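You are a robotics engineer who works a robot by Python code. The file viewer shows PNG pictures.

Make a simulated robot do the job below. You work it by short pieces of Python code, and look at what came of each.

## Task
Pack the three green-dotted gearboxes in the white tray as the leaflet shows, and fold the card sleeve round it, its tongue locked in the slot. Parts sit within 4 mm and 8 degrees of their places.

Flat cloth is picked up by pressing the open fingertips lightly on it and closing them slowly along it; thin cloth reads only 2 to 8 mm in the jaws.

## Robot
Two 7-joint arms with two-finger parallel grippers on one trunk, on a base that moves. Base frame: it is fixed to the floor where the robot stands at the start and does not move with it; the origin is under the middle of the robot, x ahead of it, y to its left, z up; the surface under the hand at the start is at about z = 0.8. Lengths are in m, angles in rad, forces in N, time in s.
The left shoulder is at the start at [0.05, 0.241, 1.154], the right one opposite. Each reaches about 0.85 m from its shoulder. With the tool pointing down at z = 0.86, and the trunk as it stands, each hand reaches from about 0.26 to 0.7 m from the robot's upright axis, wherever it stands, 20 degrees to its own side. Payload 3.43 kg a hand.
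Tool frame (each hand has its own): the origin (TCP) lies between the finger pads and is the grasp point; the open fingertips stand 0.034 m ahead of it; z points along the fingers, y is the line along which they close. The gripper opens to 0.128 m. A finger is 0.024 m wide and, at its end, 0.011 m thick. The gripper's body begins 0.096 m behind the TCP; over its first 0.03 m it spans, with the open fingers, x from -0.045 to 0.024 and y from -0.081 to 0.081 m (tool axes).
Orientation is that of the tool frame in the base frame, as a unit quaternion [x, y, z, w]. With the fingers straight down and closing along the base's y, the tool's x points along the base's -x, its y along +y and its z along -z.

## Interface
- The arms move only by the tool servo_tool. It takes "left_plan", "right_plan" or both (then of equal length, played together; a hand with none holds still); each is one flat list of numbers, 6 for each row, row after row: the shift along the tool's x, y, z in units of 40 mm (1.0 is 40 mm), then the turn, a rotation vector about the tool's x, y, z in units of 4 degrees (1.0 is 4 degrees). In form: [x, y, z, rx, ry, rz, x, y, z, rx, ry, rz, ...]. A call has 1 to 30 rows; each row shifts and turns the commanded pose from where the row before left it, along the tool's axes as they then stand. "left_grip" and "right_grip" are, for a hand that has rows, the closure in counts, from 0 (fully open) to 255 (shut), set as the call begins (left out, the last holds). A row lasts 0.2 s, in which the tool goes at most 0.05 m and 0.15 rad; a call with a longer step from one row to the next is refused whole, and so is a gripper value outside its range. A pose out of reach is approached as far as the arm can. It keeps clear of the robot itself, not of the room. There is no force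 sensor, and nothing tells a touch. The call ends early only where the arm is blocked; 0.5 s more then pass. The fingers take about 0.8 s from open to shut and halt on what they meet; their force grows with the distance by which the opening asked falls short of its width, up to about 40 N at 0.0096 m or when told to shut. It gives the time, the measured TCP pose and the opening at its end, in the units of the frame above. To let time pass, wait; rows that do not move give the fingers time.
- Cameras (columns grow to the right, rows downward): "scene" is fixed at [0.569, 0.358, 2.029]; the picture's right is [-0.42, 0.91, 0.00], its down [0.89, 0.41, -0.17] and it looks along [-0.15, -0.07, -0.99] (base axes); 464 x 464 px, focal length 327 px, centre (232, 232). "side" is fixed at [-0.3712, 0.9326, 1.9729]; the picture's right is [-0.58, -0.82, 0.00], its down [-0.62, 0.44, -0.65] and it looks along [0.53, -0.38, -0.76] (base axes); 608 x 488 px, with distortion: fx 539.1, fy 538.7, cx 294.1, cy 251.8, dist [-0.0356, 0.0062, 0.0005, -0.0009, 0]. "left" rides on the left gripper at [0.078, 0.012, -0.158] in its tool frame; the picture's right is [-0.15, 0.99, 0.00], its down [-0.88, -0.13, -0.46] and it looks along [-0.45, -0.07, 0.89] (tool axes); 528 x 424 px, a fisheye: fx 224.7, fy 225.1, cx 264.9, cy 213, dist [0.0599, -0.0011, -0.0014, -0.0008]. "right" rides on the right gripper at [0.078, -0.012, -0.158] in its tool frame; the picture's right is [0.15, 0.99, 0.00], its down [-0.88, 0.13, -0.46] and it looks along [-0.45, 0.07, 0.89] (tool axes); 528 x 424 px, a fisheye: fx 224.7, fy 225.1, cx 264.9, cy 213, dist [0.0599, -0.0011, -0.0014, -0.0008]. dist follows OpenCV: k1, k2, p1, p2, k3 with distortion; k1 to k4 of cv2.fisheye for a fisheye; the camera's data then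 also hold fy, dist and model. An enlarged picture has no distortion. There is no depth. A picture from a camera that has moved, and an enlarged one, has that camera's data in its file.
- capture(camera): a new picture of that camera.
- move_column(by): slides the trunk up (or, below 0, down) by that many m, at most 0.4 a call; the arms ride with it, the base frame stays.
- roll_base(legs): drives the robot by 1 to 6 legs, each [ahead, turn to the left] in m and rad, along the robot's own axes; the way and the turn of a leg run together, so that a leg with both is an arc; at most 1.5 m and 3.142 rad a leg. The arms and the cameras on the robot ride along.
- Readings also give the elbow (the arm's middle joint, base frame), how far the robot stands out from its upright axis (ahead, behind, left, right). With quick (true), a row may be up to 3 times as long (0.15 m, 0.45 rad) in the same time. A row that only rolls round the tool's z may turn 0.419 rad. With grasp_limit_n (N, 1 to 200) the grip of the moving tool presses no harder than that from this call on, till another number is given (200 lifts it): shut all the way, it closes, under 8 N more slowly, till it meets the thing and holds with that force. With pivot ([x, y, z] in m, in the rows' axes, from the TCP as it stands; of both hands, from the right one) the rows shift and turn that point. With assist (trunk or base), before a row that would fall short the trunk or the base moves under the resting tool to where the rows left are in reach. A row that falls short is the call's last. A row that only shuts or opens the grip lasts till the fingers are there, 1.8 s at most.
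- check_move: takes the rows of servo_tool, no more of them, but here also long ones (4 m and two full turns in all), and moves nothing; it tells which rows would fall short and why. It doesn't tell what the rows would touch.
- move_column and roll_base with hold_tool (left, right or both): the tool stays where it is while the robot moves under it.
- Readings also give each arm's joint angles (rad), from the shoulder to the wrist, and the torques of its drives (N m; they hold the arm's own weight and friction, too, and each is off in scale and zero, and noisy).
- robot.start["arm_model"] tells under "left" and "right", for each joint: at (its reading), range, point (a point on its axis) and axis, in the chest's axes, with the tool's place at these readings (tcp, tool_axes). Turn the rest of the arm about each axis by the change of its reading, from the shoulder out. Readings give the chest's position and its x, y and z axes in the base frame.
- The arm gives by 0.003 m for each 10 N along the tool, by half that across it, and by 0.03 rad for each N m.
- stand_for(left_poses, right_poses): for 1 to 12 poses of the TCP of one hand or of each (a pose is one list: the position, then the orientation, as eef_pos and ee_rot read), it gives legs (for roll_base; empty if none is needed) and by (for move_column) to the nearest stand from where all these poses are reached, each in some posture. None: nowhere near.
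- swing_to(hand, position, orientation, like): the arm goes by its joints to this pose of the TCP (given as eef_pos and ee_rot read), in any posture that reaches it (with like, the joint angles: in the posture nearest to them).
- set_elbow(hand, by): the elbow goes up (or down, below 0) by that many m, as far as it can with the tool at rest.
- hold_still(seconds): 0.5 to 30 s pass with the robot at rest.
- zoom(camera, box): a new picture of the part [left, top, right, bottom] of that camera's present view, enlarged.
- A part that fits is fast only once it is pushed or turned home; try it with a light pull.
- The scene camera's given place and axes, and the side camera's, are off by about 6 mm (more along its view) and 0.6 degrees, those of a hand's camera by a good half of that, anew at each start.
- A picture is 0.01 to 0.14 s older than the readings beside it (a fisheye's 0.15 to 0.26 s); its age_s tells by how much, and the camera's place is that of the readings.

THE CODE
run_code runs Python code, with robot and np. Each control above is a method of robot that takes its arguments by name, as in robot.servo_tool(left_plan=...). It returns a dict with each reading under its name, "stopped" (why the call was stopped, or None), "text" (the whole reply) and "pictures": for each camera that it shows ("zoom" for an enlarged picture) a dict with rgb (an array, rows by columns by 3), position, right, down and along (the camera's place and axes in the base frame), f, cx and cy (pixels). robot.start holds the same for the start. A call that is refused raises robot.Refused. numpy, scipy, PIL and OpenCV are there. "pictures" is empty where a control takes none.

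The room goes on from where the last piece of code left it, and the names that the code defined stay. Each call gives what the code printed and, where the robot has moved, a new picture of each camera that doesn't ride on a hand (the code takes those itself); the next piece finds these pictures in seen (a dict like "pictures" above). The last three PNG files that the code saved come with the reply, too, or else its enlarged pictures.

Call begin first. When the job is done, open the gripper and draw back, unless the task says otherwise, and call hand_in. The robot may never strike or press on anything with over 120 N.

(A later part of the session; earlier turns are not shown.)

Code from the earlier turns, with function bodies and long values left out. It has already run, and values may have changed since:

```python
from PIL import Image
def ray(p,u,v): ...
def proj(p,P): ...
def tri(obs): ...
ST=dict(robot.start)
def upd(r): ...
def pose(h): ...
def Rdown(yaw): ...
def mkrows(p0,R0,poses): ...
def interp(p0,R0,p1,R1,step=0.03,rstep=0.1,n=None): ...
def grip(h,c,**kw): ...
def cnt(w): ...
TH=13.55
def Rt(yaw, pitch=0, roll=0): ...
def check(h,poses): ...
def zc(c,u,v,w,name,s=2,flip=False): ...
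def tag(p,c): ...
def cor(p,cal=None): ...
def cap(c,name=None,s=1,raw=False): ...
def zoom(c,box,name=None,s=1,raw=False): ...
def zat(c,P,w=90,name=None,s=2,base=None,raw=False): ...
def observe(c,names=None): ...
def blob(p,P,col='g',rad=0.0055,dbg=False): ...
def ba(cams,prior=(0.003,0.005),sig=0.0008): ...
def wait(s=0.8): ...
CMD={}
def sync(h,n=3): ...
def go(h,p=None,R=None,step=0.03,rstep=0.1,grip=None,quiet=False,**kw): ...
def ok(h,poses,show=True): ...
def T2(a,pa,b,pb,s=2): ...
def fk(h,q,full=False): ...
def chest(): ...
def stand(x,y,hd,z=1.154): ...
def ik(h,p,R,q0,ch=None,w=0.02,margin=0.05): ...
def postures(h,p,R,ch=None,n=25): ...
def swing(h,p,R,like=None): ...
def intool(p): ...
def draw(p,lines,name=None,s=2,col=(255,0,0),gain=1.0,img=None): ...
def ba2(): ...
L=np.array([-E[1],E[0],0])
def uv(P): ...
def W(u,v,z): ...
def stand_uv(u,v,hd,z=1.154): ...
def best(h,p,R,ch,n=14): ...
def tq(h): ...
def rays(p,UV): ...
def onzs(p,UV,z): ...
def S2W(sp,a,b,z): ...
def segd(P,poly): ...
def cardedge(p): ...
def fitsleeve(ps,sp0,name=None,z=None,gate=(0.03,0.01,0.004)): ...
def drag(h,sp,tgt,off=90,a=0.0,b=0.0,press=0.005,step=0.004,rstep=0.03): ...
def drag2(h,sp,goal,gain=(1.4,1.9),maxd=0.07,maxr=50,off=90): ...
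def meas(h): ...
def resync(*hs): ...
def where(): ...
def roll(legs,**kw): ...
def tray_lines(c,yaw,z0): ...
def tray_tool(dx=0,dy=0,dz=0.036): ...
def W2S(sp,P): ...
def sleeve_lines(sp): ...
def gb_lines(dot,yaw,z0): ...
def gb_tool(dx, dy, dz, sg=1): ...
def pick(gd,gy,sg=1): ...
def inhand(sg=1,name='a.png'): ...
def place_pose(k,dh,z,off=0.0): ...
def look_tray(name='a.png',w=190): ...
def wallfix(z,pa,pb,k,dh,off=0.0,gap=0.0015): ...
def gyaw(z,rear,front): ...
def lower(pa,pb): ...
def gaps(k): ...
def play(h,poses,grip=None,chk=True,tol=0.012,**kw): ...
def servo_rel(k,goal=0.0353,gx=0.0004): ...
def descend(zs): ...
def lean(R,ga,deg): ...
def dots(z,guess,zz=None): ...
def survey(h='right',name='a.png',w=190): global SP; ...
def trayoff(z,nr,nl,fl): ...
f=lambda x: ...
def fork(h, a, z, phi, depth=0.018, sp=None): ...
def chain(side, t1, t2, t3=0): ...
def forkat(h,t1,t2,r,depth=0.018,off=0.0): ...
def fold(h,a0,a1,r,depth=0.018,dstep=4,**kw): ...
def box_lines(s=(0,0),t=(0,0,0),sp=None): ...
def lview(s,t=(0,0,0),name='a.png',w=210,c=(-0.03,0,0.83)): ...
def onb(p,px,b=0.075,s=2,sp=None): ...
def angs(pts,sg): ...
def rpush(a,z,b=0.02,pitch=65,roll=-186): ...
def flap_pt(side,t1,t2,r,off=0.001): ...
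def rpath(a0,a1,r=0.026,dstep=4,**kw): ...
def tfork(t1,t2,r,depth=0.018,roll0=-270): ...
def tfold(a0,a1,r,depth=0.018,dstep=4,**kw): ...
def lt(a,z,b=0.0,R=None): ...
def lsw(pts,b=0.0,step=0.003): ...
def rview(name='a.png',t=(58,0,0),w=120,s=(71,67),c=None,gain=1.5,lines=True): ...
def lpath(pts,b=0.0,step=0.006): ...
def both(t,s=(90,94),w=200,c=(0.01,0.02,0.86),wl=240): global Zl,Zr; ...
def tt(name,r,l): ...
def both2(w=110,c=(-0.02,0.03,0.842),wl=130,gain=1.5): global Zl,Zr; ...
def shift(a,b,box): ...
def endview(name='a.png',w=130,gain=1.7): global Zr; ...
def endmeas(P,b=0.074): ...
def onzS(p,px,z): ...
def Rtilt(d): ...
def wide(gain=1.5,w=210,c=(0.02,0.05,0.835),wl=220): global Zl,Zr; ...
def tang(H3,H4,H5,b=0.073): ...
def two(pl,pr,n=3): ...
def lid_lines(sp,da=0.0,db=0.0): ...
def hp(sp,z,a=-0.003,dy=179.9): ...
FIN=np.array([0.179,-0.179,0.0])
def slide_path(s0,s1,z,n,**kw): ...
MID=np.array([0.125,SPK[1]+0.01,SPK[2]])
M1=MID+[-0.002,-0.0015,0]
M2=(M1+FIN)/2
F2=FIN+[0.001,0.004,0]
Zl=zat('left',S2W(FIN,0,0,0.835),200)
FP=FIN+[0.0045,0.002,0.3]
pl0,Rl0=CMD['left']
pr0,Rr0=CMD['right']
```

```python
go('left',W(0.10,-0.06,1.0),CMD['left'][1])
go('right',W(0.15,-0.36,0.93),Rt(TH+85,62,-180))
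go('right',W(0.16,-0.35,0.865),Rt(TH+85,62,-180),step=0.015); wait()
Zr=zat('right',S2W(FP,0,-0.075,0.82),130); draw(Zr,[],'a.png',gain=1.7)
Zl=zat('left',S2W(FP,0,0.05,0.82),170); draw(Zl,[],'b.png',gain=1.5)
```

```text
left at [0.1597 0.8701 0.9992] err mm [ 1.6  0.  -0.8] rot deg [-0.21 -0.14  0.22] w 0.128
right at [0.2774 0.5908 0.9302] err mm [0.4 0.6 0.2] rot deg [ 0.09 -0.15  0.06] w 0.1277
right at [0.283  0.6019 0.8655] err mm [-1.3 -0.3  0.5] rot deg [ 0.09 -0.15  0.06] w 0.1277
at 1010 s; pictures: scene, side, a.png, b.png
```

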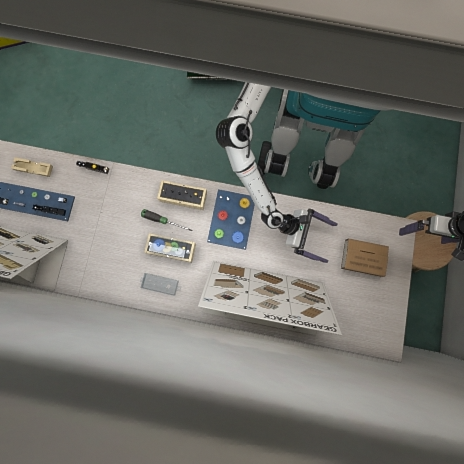

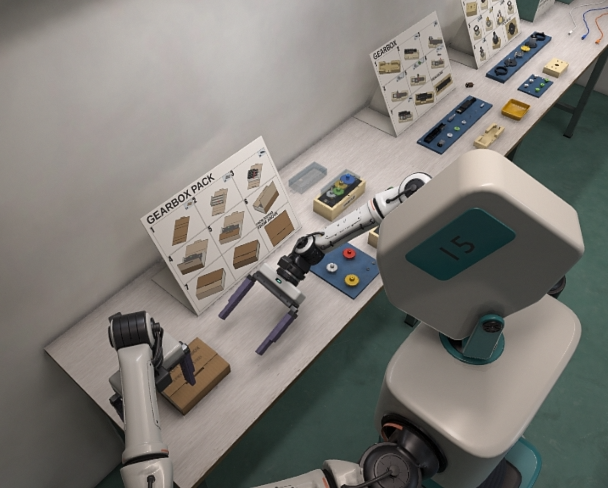

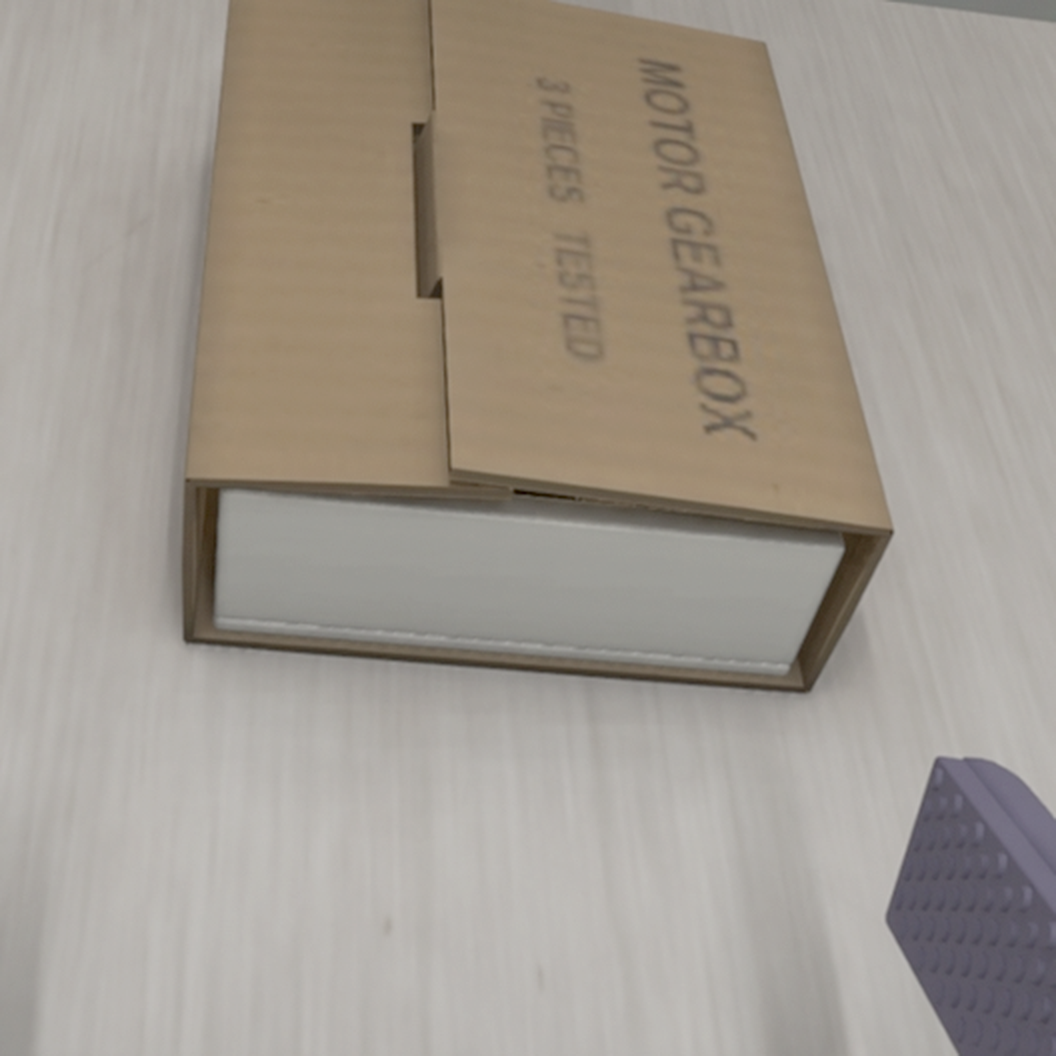

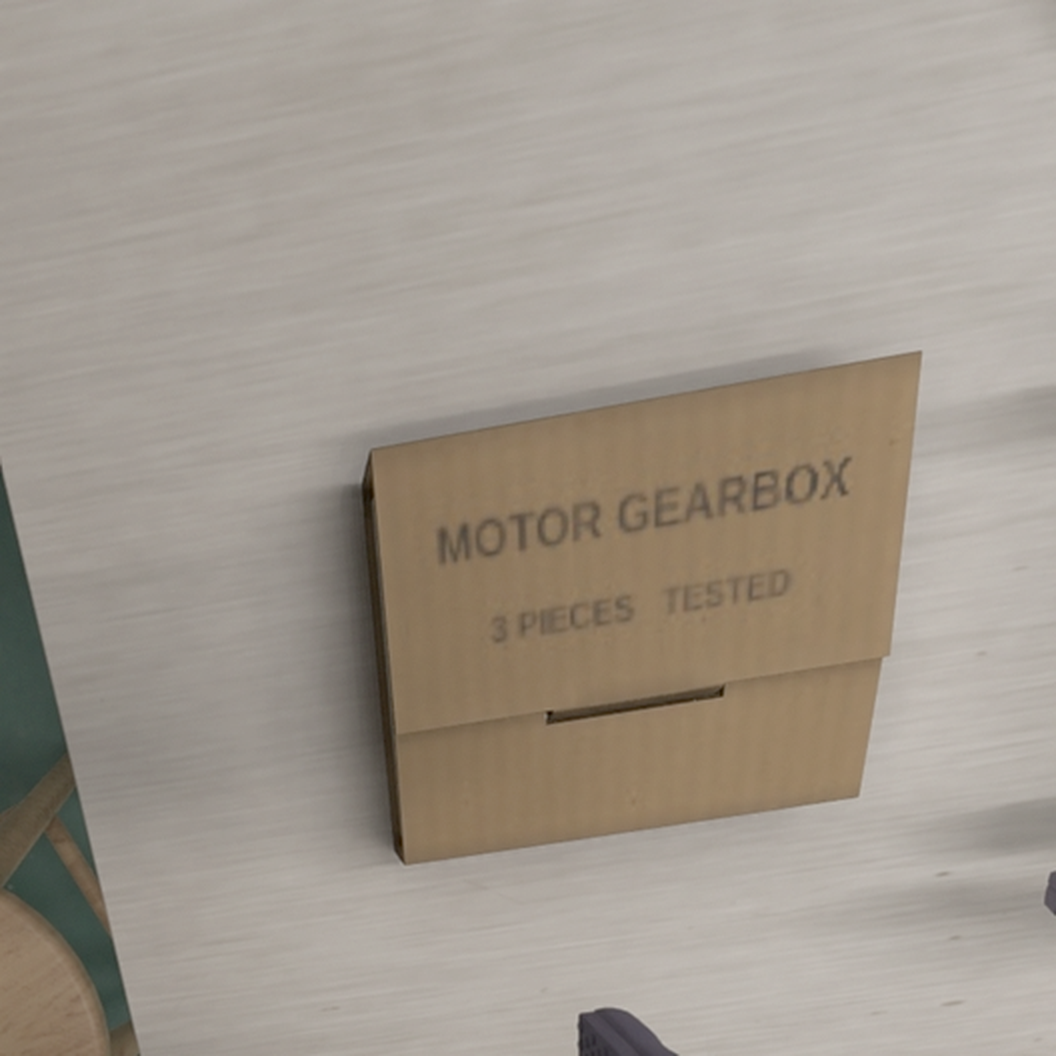

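```python
def onzF(p,px,z):
    o,d=ray(p,px[0]/2,px[1]/2); return np.round(W2S(FP,o+d*(z-o[2])/d[2])*1e3,1)
z=zat('right',S2W(FP,-0.05,-0.075,0.805),30); draw(z,[],'a.png',gain=1.8); Za=z
z=zat('right',S2W(FP,0.05,-0.075,0.805),30); draw(z,[],'b.png',gain=1.8); Zb=z
for n,px,zz in [('base corner s',(186,642),0.8001),('base corner t',(810,692),0.8001),('tray s',(215,627),0.8022),('tray t',(789,674),0.8022)]: print(n,onzF(Zr,px,zz))
for n,px in [('H1',(190,638)),('H2',(190,483)),('Send',(510,493)),('H5',(451,476)),('H4',(888,534)),('H3',(806,687))]: print(n,np.round(onb(Zr,px,-0.075,sp=FP)*1e3,1),end='; ')
print()
angs([onb(Zr,p,-0.075,sp=FP) for p in [(806,687),(888,534),(451,476)]],1); angs([onb(Zr,p,-0.075,sp=FP) for p in [(190,638),(190,483),(510,493)]],-1)
go('right',W(0.15,-0.38,0.95),Rt(TH+85,62,-180))
go('right',W(0.06,-0.62,0.98),Rt(TH,30,-180))
go('left',W(0.02,-0.12,1.03),CMD['left'][1])
roll([[-0.16,0]])
wait(5)
sc=cap('scene'); sd=cap('side')
st=robot.start['pictures']
im=np.concatenate([st['scene']['rgb'],sc['rgb']],1); Image.fromarray(im).resize((im.shape[1]*2,im.shape[0]*2),Image.LANCZOS).save('c.png')
```

```text
base corner s [-54.3 -78.4 800.1]
base corner t [ 57.2 -78.8 800.1]
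tray s [-49.5 -76.4 802.2]
tray t [ 52.9 -76.8 802.2]
H1 [-53.8 797.6]; H2 [-54.6 832.1]; Send [ -4.1 835.9]; H5 [-14.  838.2]; H4 [ 59.4 834.5]; H3 [ 58.  797.4]; 
pts [[58.0, 797.4], [59.4, 834.5], [-14.0, 838.2]] len [37.2 73.5] angles [87.8 89.3]
pts [[-53.8, 797.6], [-54.6, 832.1], [-4.1, 835.9]] len [34.5 50.6] angles [88.7 87. ]
right at [0.2817 0.57   0.9512] err mm [ 0.  -0.7  1.2] rot deg [ 0.16 -0.19 -0.34] w 0.1277
right at [0.2513 0.3157 0.9791] err mm [ 0.9 -0.6 -0.9] rot deg [0.1  0.26 0.15] w 0.1277
left at [0.0943 0.7921 1.0307] err mm [-0.1 -0.9  0.7] rot deg [-0.07 -0.35  0.33] w 0.128
robot uv [-0.5437 -0.3992  1.1595] heading -1.57 stands out [0.498, 0.28, 0.573, 0.545]
at 1023 s; pictures: scene, side, a.png, b.png, c.png
```

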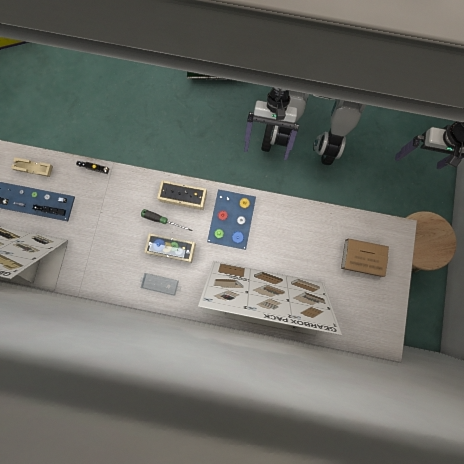

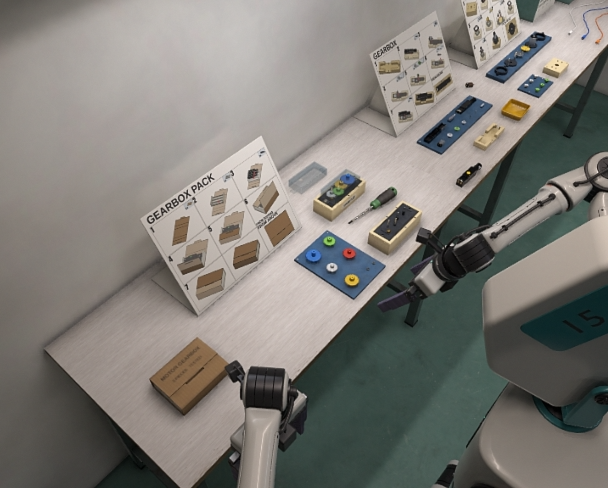

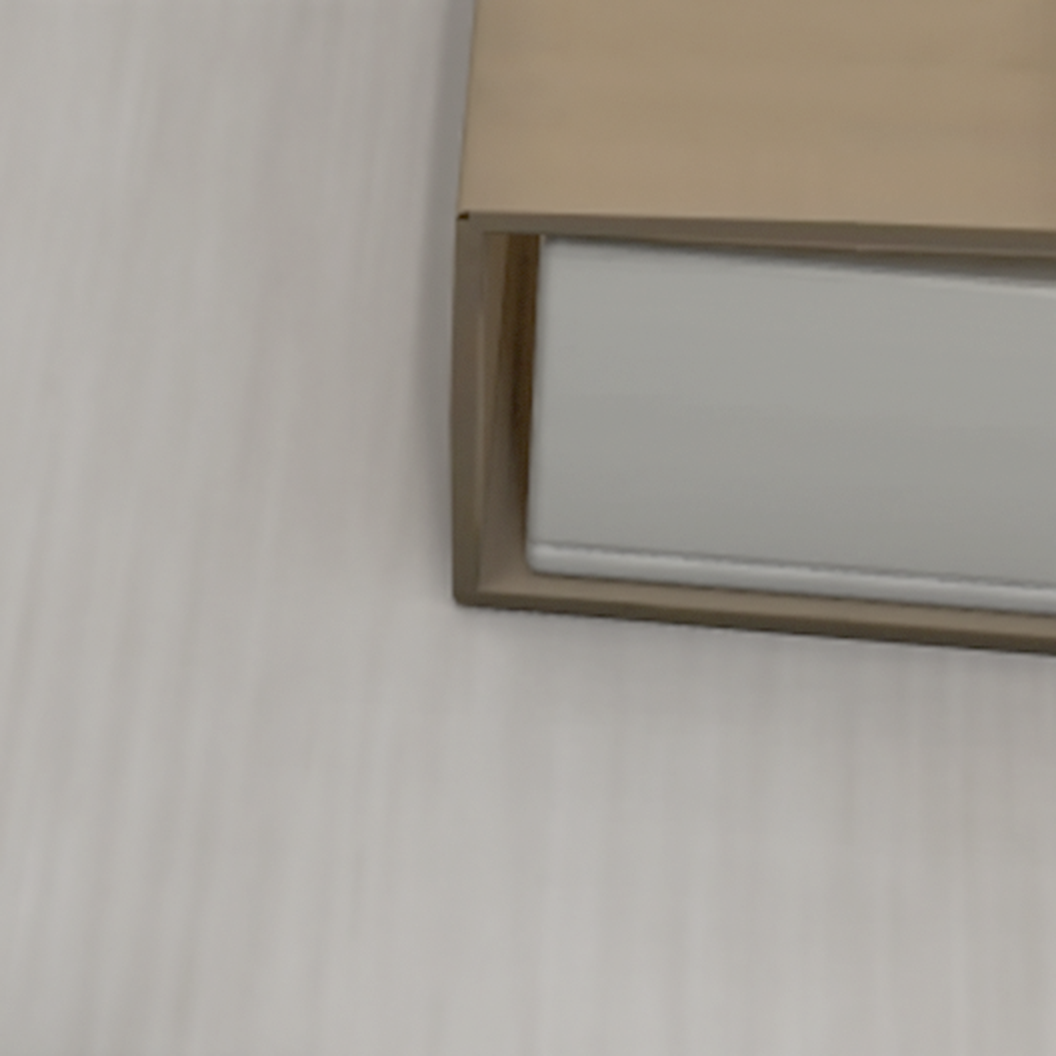

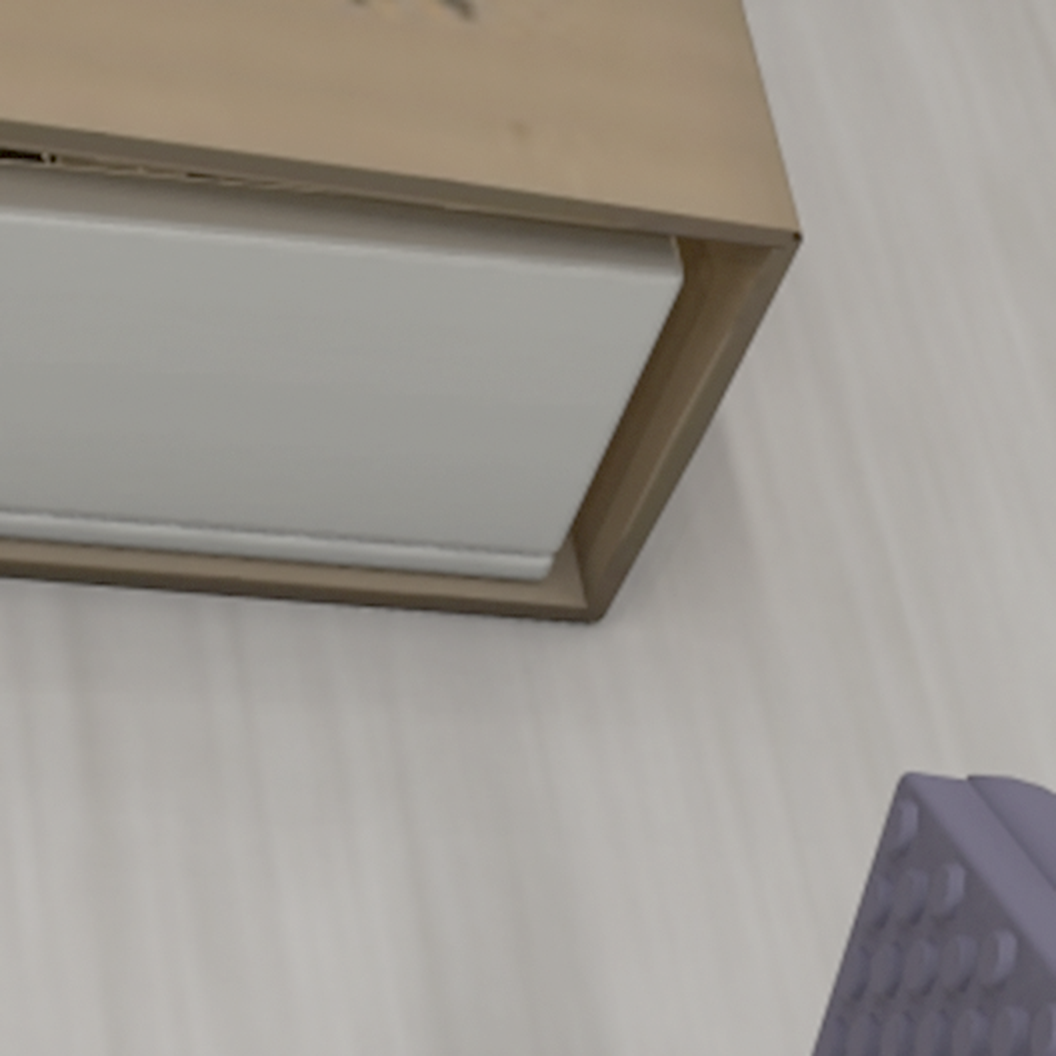

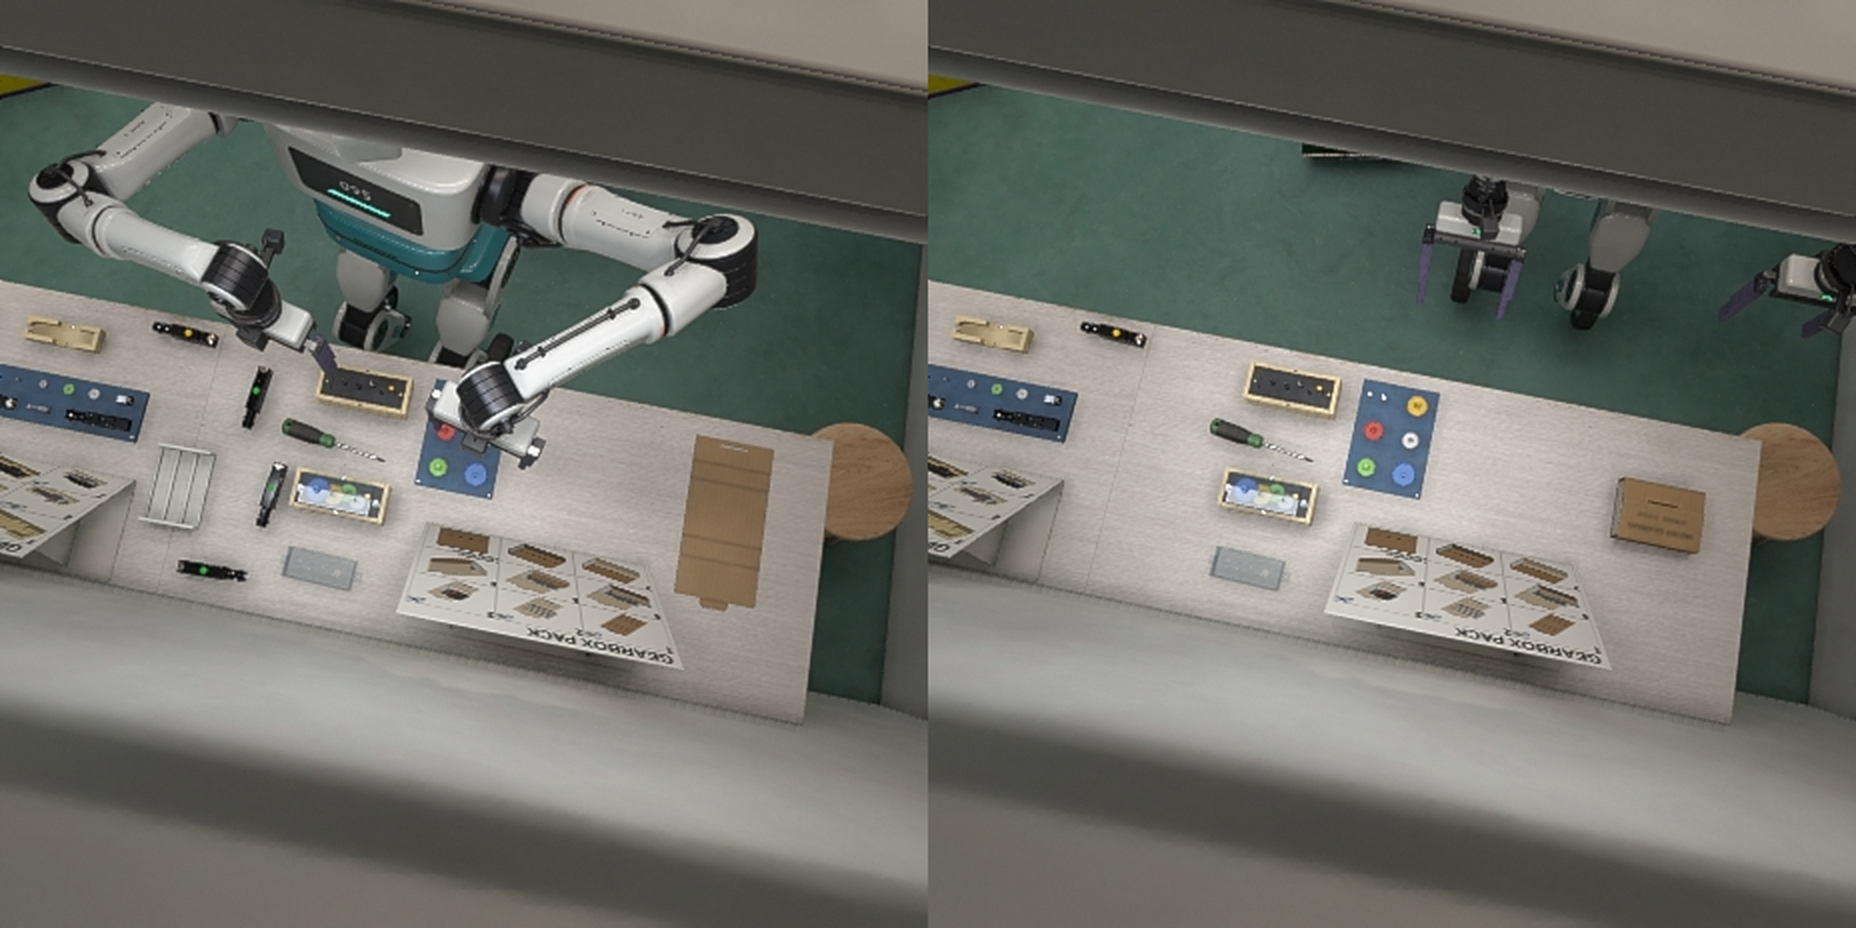

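```python
wait(15)
z=zat('side',S2W(FP,0,0,0.82),105,'a.png')
print(ST['left_grip_width'],ST['right_grip_width'],uv(pose('left')[0]),uv(pose('right')[0]))
```

```text
0.128 0.1277 [-0.1383 -0.1182  1.0303] [-0.101  -0.6166  0.9787]
at 1038 s; pictures: scene, side, a.png
```

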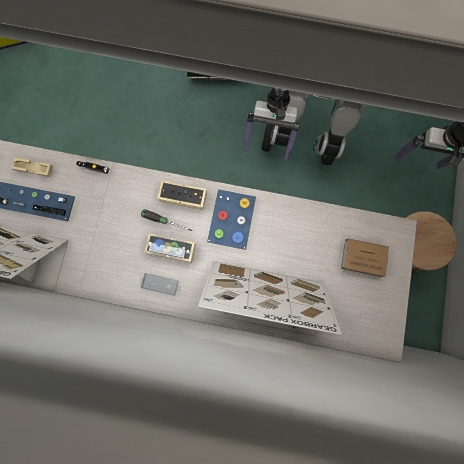

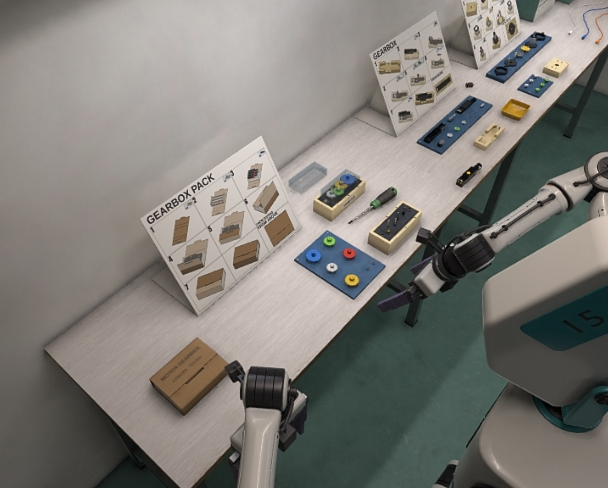

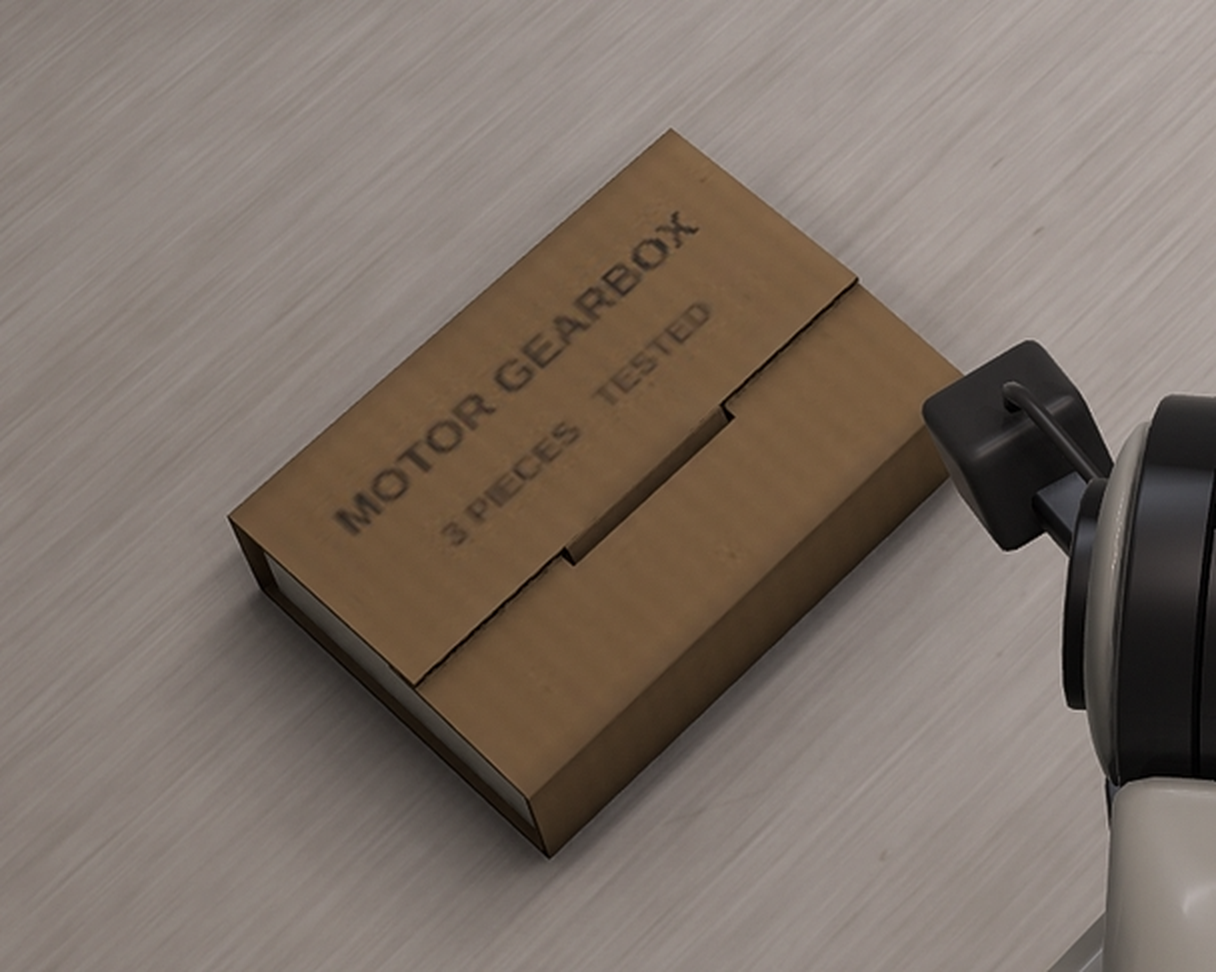

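Request:
hand_in()

```text
Handed in.
```

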